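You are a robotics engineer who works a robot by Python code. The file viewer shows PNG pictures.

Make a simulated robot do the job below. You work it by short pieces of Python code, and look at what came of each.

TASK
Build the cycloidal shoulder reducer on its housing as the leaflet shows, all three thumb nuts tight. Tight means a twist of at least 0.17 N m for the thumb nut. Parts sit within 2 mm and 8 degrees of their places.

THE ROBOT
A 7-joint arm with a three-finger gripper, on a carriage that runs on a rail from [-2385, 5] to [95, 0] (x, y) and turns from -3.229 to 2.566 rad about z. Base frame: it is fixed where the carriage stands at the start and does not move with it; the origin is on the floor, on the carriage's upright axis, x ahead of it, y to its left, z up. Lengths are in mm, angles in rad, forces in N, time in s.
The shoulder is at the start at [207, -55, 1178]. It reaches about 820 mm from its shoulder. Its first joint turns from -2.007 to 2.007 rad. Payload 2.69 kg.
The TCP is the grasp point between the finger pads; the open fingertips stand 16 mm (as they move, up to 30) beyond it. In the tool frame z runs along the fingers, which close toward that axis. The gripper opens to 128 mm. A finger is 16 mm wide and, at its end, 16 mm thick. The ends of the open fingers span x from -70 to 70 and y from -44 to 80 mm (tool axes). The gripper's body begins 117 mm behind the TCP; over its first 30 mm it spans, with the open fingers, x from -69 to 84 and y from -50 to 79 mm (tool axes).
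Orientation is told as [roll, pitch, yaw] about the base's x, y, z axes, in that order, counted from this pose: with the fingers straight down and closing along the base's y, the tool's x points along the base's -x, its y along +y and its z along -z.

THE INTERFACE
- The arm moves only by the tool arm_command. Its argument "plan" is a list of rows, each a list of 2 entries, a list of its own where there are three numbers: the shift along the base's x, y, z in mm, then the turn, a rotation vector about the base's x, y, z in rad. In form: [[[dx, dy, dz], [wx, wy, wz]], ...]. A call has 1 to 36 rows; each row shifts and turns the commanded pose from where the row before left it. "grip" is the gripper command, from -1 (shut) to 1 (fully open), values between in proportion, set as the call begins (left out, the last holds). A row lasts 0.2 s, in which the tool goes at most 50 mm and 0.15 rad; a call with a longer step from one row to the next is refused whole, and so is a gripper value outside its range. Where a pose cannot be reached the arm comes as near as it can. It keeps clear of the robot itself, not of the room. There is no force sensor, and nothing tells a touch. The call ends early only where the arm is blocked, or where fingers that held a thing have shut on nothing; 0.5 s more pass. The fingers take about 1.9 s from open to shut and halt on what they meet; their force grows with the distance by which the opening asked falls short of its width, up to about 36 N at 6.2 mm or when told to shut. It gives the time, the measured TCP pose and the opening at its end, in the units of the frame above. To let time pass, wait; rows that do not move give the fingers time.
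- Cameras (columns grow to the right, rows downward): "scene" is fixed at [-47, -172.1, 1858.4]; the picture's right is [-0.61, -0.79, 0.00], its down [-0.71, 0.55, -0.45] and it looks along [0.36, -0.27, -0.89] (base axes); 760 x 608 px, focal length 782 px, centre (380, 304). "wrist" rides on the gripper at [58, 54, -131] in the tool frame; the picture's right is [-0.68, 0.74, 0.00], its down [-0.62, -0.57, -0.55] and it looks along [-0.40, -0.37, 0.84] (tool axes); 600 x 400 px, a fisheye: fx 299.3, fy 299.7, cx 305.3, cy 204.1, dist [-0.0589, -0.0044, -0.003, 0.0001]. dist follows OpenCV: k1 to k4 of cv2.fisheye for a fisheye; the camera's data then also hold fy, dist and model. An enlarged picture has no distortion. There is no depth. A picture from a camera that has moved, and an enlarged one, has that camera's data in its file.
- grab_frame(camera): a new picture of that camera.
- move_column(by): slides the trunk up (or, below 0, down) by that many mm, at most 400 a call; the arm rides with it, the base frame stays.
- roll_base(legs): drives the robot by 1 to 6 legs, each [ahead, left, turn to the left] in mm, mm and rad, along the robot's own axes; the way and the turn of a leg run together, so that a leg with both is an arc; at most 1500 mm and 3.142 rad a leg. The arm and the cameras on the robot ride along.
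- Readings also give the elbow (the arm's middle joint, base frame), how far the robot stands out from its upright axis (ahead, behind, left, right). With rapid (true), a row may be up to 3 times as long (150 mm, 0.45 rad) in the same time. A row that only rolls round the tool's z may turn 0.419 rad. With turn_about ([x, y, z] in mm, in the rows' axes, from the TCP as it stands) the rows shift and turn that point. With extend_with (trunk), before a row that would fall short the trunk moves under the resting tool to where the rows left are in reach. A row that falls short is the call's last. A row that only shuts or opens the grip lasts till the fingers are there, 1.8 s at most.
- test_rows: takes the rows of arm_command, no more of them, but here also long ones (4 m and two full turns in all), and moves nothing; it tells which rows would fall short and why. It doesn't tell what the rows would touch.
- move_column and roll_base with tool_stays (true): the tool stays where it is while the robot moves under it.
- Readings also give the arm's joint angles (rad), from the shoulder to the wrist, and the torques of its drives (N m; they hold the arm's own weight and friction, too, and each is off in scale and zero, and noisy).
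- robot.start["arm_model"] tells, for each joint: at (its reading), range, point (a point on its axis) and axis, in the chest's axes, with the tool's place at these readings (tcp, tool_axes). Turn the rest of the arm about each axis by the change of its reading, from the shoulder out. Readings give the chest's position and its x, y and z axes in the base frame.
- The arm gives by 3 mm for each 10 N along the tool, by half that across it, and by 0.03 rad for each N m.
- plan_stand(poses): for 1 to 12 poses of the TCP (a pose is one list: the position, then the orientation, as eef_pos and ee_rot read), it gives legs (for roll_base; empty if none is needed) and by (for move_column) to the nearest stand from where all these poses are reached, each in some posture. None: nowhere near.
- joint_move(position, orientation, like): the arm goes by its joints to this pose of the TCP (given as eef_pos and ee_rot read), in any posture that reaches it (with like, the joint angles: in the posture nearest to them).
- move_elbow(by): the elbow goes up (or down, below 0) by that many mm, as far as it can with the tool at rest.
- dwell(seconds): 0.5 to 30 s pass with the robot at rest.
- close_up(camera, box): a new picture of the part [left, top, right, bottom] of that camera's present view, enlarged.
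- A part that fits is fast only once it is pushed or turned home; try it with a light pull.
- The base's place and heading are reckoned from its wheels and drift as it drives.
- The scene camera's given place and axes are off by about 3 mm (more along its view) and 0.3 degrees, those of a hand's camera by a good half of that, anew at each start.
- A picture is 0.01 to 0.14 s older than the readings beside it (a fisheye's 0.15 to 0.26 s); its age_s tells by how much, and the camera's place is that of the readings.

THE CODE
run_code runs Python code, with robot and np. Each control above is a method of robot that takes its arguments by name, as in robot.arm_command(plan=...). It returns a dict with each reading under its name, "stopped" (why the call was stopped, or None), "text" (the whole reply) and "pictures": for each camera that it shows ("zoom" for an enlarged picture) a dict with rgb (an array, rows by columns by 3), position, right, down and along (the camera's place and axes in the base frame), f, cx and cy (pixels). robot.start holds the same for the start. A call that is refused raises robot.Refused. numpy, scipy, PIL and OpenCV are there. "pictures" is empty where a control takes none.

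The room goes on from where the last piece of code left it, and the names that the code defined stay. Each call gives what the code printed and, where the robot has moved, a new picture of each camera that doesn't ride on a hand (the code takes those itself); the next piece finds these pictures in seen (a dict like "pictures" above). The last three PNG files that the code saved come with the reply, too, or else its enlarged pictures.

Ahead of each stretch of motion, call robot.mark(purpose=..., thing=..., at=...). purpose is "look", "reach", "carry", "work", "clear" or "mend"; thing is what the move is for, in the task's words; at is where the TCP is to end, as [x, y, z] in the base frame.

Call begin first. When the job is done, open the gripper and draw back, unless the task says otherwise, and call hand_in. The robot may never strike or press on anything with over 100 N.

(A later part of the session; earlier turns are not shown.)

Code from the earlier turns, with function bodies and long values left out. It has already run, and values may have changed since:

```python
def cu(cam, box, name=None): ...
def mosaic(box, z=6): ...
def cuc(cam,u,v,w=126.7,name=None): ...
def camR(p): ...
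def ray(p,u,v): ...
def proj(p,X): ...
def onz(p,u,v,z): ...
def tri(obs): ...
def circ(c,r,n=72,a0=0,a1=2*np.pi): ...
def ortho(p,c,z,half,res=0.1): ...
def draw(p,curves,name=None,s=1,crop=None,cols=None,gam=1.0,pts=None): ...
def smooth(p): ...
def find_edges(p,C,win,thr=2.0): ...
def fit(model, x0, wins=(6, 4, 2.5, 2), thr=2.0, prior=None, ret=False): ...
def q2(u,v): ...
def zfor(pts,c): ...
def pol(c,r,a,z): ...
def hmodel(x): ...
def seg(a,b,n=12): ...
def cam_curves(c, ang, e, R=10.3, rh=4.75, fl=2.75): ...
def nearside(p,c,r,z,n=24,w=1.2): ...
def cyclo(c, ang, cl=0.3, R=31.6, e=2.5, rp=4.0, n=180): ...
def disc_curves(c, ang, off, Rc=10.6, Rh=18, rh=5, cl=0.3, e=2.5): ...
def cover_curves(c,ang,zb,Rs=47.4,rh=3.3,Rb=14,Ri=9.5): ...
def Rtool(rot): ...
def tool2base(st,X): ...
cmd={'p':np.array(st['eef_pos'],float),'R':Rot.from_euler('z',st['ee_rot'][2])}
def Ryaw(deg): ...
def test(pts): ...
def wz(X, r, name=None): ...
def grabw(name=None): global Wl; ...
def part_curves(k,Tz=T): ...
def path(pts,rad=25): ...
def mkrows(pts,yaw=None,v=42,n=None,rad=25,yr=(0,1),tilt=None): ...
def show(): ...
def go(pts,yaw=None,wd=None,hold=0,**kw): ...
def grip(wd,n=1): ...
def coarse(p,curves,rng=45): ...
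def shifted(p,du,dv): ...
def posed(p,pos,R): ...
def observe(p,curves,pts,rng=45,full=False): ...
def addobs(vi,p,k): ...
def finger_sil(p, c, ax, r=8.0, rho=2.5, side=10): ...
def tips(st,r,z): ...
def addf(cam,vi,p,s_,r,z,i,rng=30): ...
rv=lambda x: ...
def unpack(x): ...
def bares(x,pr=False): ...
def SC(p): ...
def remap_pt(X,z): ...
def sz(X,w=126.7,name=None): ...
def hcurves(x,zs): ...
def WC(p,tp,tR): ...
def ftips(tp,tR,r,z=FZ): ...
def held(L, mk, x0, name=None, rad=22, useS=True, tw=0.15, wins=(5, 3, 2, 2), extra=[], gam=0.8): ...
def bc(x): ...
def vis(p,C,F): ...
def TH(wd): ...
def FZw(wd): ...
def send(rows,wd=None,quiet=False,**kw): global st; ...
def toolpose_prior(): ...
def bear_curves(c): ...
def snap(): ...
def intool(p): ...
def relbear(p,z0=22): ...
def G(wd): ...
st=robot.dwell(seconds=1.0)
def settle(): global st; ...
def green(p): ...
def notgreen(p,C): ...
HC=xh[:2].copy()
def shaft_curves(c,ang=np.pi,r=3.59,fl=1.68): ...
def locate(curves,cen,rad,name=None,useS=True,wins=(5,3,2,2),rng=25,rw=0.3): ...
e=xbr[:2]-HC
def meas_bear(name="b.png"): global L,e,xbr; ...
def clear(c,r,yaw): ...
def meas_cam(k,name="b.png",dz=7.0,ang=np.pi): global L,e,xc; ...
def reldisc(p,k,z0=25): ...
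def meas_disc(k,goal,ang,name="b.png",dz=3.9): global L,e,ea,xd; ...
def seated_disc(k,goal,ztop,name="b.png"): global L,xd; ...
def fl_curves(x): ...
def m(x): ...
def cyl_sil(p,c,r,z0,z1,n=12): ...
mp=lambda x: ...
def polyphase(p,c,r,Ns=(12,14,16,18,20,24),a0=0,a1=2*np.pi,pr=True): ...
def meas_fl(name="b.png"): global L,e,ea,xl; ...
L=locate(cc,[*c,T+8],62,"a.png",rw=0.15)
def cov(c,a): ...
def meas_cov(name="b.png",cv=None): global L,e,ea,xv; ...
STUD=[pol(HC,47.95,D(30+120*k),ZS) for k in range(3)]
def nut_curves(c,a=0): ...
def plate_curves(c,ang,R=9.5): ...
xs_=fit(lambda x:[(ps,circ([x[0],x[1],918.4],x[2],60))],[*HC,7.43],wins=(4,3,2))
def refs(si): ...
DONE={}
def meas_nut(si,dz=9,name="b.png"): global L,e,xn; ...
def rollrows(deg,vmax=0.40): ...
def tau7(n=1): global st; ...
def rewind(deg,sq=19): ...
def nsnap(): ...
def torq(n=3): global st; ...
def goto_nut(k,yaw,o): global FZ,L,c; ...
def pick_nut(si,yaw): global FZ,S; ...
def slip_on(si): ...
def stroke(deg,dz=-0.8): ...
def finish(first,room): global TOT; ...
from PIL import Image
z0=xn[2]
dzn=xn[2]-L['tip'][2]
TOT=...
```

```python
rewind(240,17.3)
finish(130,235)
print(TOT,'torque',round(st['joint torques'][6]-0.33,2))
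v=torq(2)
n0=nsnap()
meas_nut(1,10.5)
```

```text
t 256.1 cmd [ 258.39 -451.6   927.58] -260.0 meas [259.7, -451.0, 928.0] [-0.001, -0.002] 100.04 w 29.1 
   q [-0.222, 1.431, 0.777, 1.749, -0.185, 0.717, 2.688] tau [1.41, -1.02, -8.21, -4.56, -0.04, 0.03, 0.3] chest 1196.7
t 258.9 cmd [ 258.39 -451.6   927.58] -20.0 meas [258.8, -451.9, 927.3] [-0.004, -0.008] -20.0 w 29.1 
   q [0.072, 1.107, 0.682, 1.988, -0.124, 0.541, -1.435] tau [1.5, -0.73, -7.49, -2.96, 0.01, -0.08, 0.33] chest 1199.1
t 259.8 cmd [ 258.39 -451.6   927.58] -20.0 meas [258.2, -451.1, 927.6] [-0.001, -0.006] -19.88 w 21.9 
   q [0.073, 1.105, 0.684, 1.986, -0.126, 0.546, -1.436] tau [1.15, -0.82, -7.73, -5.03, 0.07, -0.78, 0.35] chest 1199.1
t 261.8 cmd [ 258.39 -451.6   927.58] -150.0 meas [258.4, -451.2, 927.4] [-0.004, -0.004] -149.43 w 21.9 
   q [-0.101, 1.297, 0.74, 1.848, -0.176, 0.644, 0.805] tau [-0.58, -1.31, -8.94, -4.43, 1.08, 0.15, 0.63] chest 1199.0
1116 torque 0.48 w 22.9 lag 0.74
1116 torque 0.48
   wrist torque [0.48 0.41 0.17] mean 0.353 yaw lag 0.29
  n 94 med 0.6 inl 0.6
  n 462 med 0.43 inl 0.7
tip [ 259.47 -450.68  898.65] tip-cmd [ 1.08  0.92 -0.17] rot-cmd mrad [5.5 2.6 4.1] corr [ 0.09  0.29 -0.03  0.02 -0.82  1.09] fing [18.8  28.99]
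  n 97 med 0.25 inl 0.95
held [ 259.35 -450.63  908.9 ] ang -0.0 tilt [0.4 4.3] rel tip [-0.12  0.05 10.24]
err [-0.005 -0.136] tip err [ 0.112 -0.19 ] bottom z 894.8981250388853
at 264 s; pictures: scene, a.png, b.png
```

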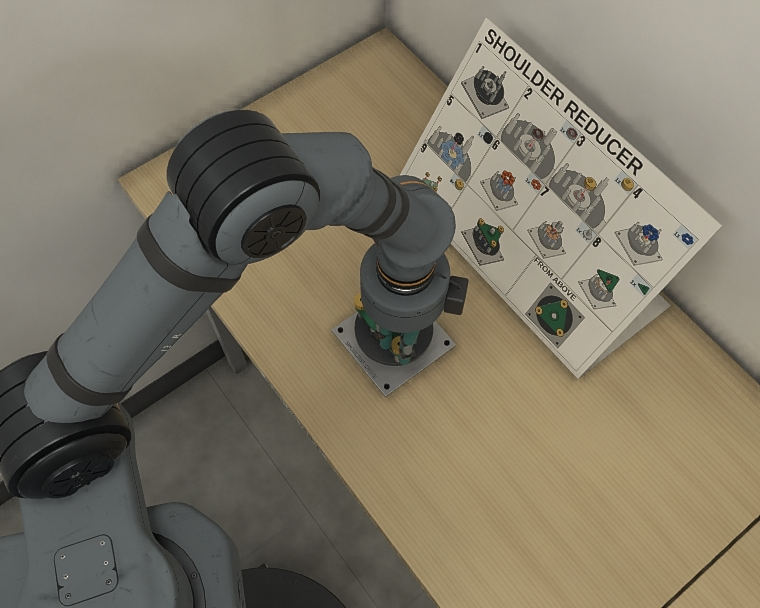

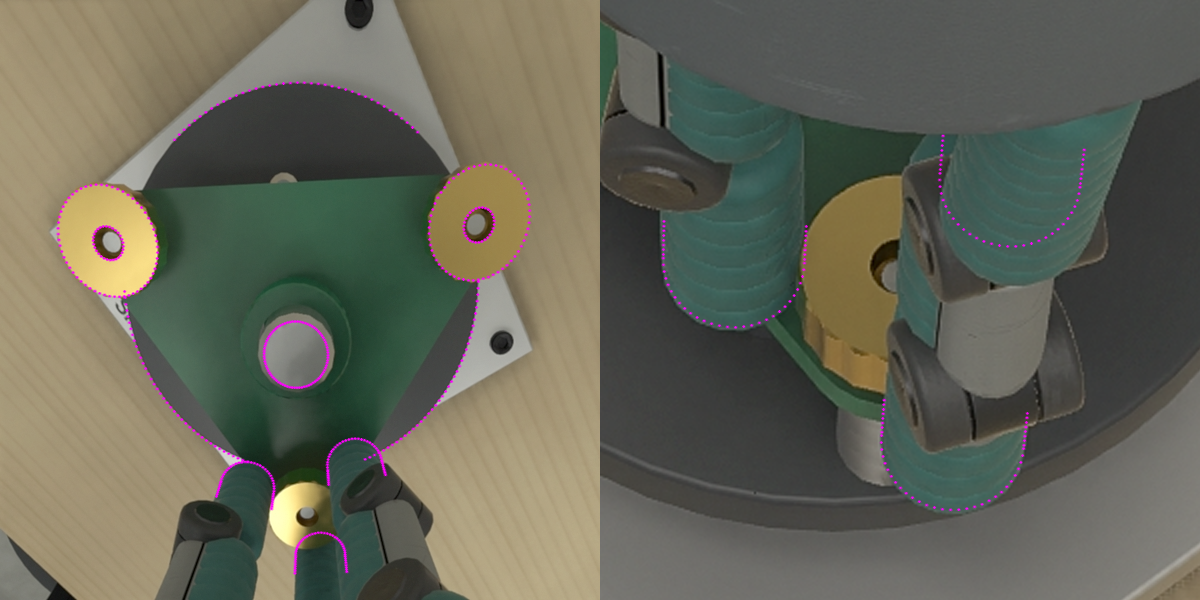

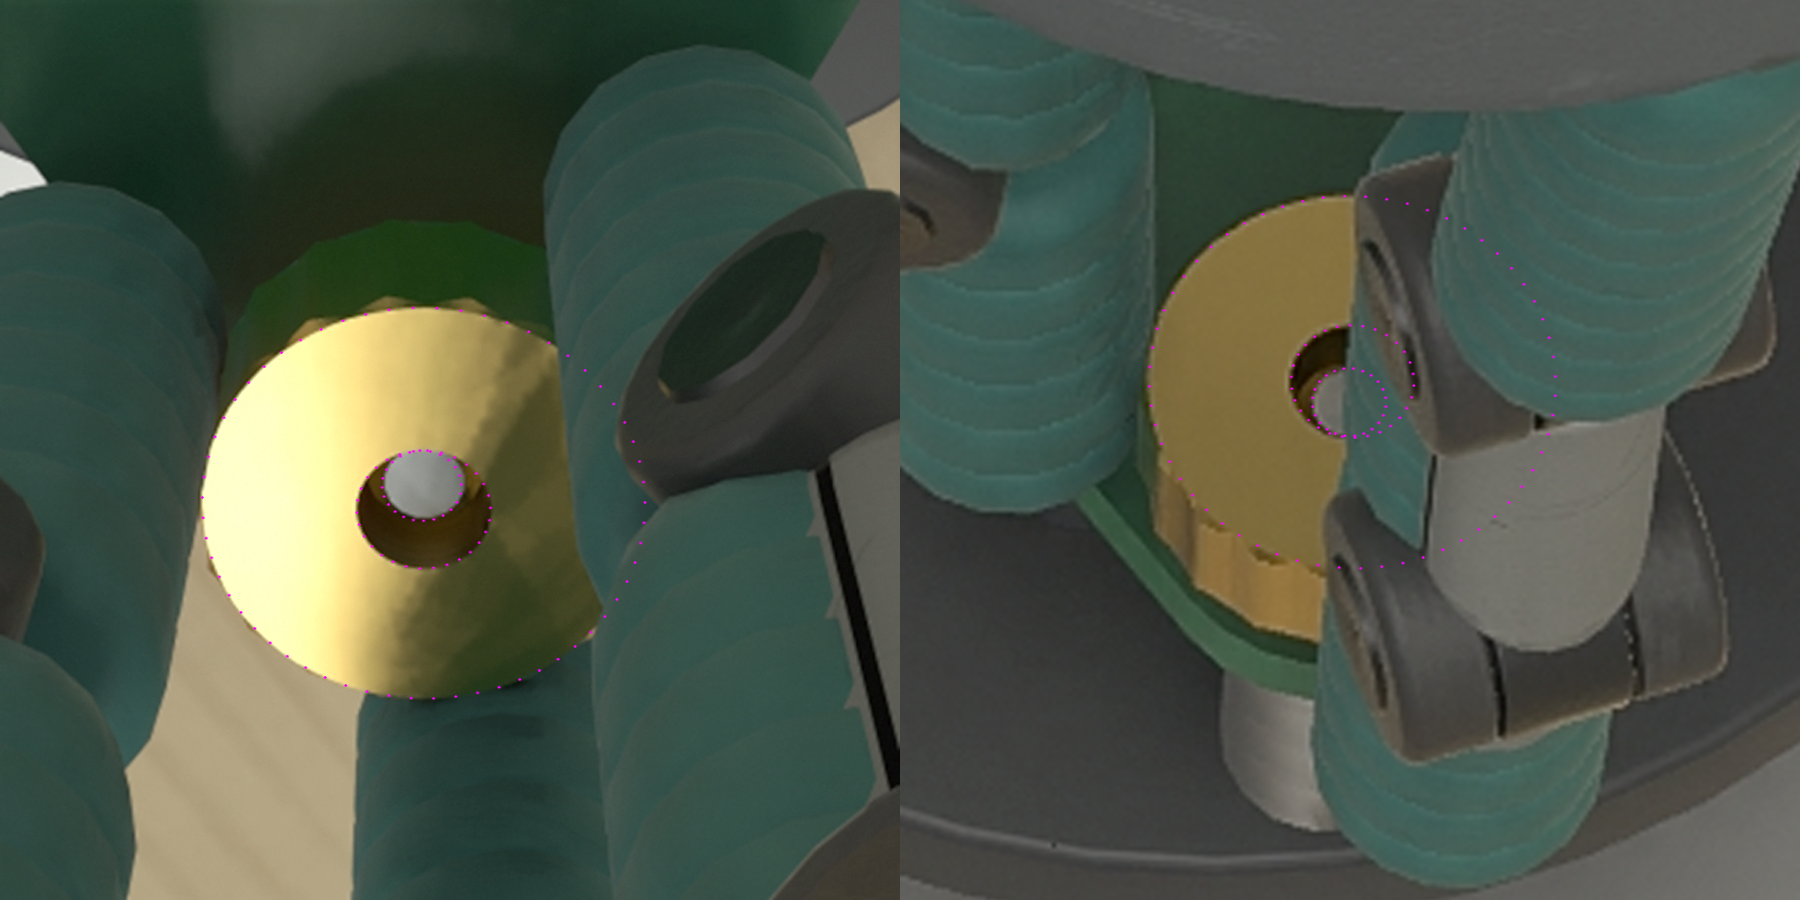

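```python
DONE[1]=xn[:3].copy()
end=[430.0,-380.0,1060.0]
test([([*cmd['p'][:2],985],cmd['yaw']),(end,cmd['yaw'])])
robot.mark(purpose="clear",thing="thumb nut",at=end)
grip(31,1)
go([[*cmd['p'][:2],1000],end],rad=30,v=40)
settle()
p=sz([*HC,880],126.7,'fin.png')
r=robot.close_up(camera="scene",box=[395,150,620,370]);Image.fromarray(r['pictures']['zoom']['rgb']).save('leaf.png')
```

```text
every row is in reach
t 265.0 cmd [ 258.39 -451.6   927.58] -170.05 meas [260.3, -451.5, 928.7] [0.002, -0.002] -170.23 w 30.9 
   q [-0.127, 1.325, 0.747, 1.827, -0.173, 0.656, 1.155] tau [1.13, -0.19, -8.2, -3.45, 0.1, -0.1, 0.31] chest 1199.1
t 267.3 cmd [ 430. -380. 1060.] -170.05 meas [427.5, -376.7, 1060.0] [0.003, -0.002] -170.11 w 30.9 
   q [-0.335, 1.077, 0.412, 1.78, -0.305, 1.112, 1.477] tau [1.96, -0.83, -6.97, -5.54, 0.15, -0.16, 0.33] chest 1199.0
at 268 s; pictures: scene, fin.png, leaf.png
```

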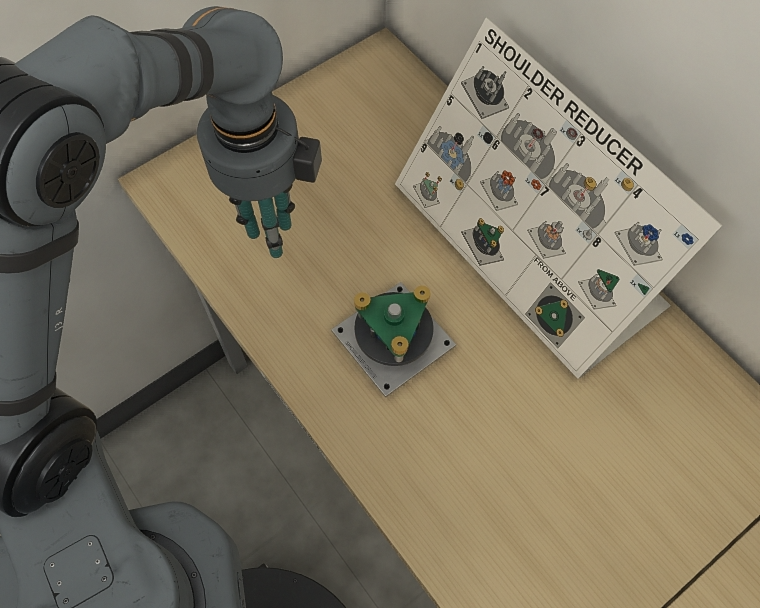

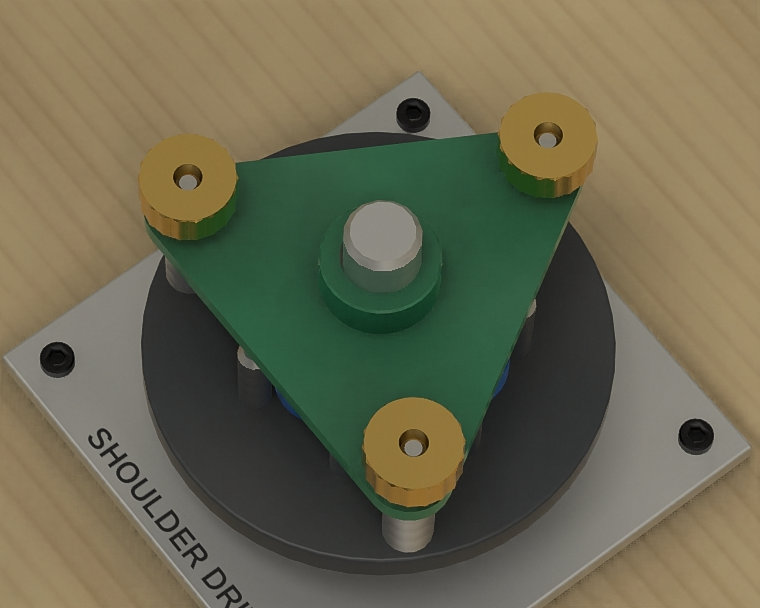

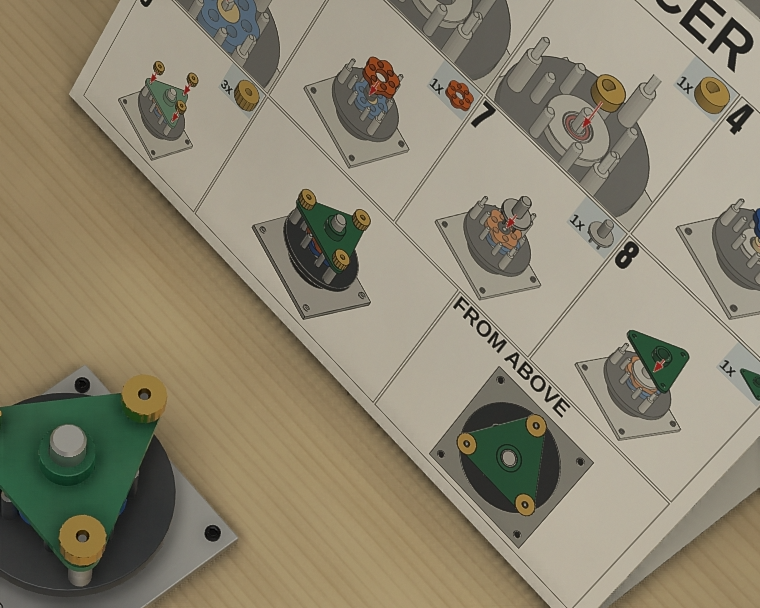

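```python
grabw();tp0,tR0=toolpose_prior()
try:
    pw=wz([*HC,880],80);Image.fromarray(pw['rgb']).resize((1200,800)).save('w.png')
except Exception as ex: print(ex)
p=sz([*HC,890],110)
Image.fromarray(draw(p,[C for k in DONE for C in nut_curves([*STUD[k][:2],908.85])]+[circ([*xs_[:2],918.4],7.43,80)],s=1.5)).save('fin.png')
```

```text
at 268 s; pictures: w.png, fin.png
```

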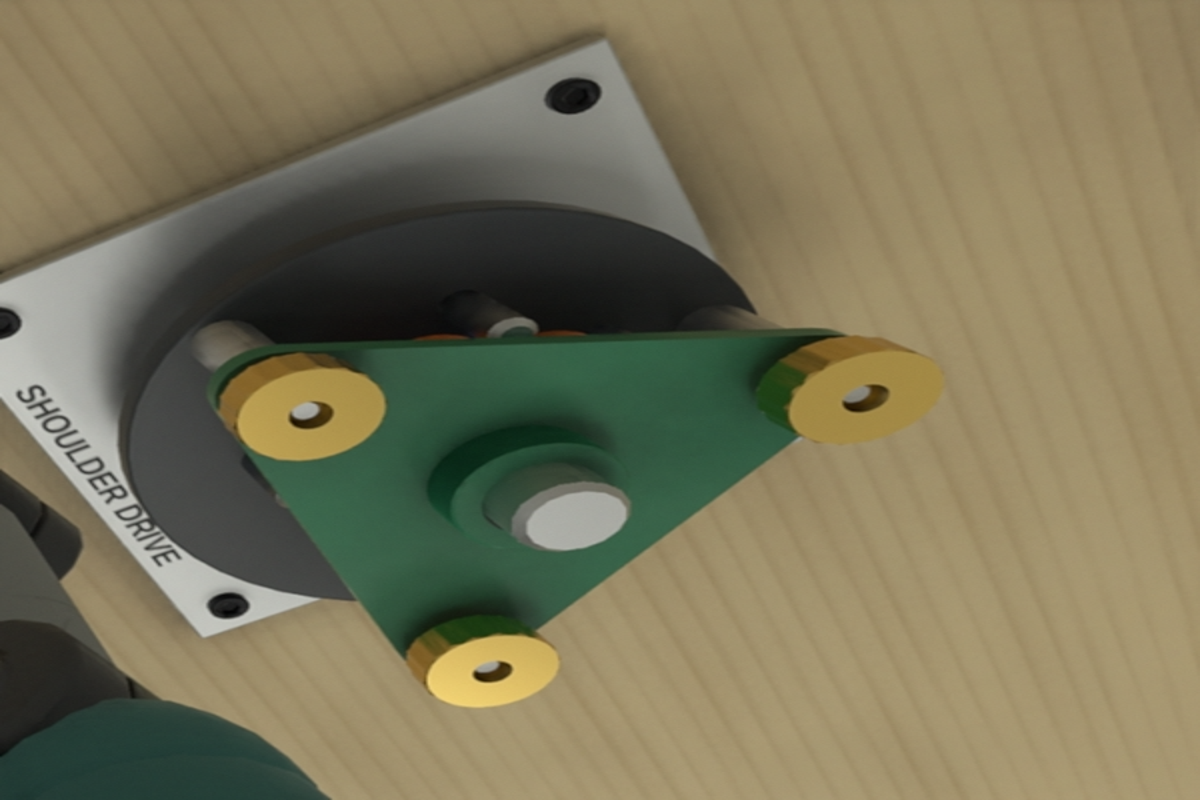

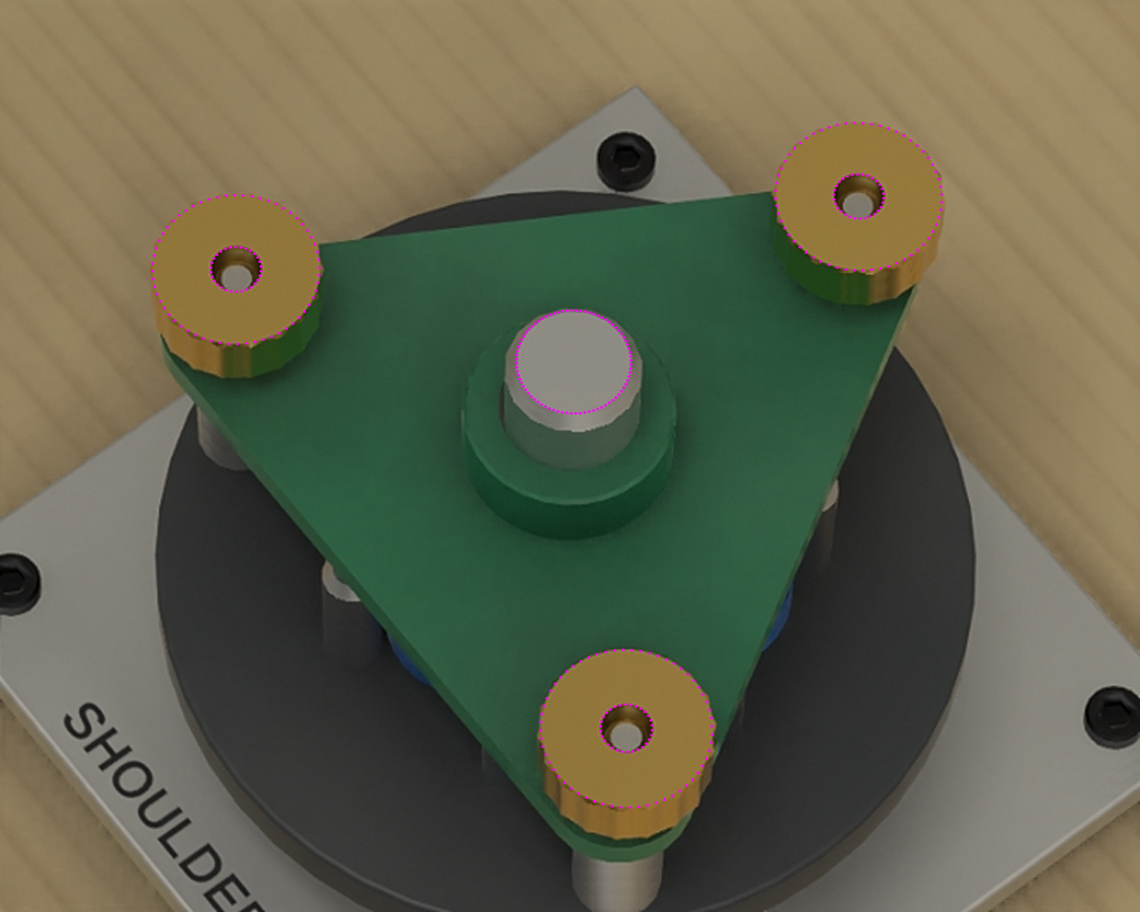

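Request:
hand_in()

```text
Handed in.
```

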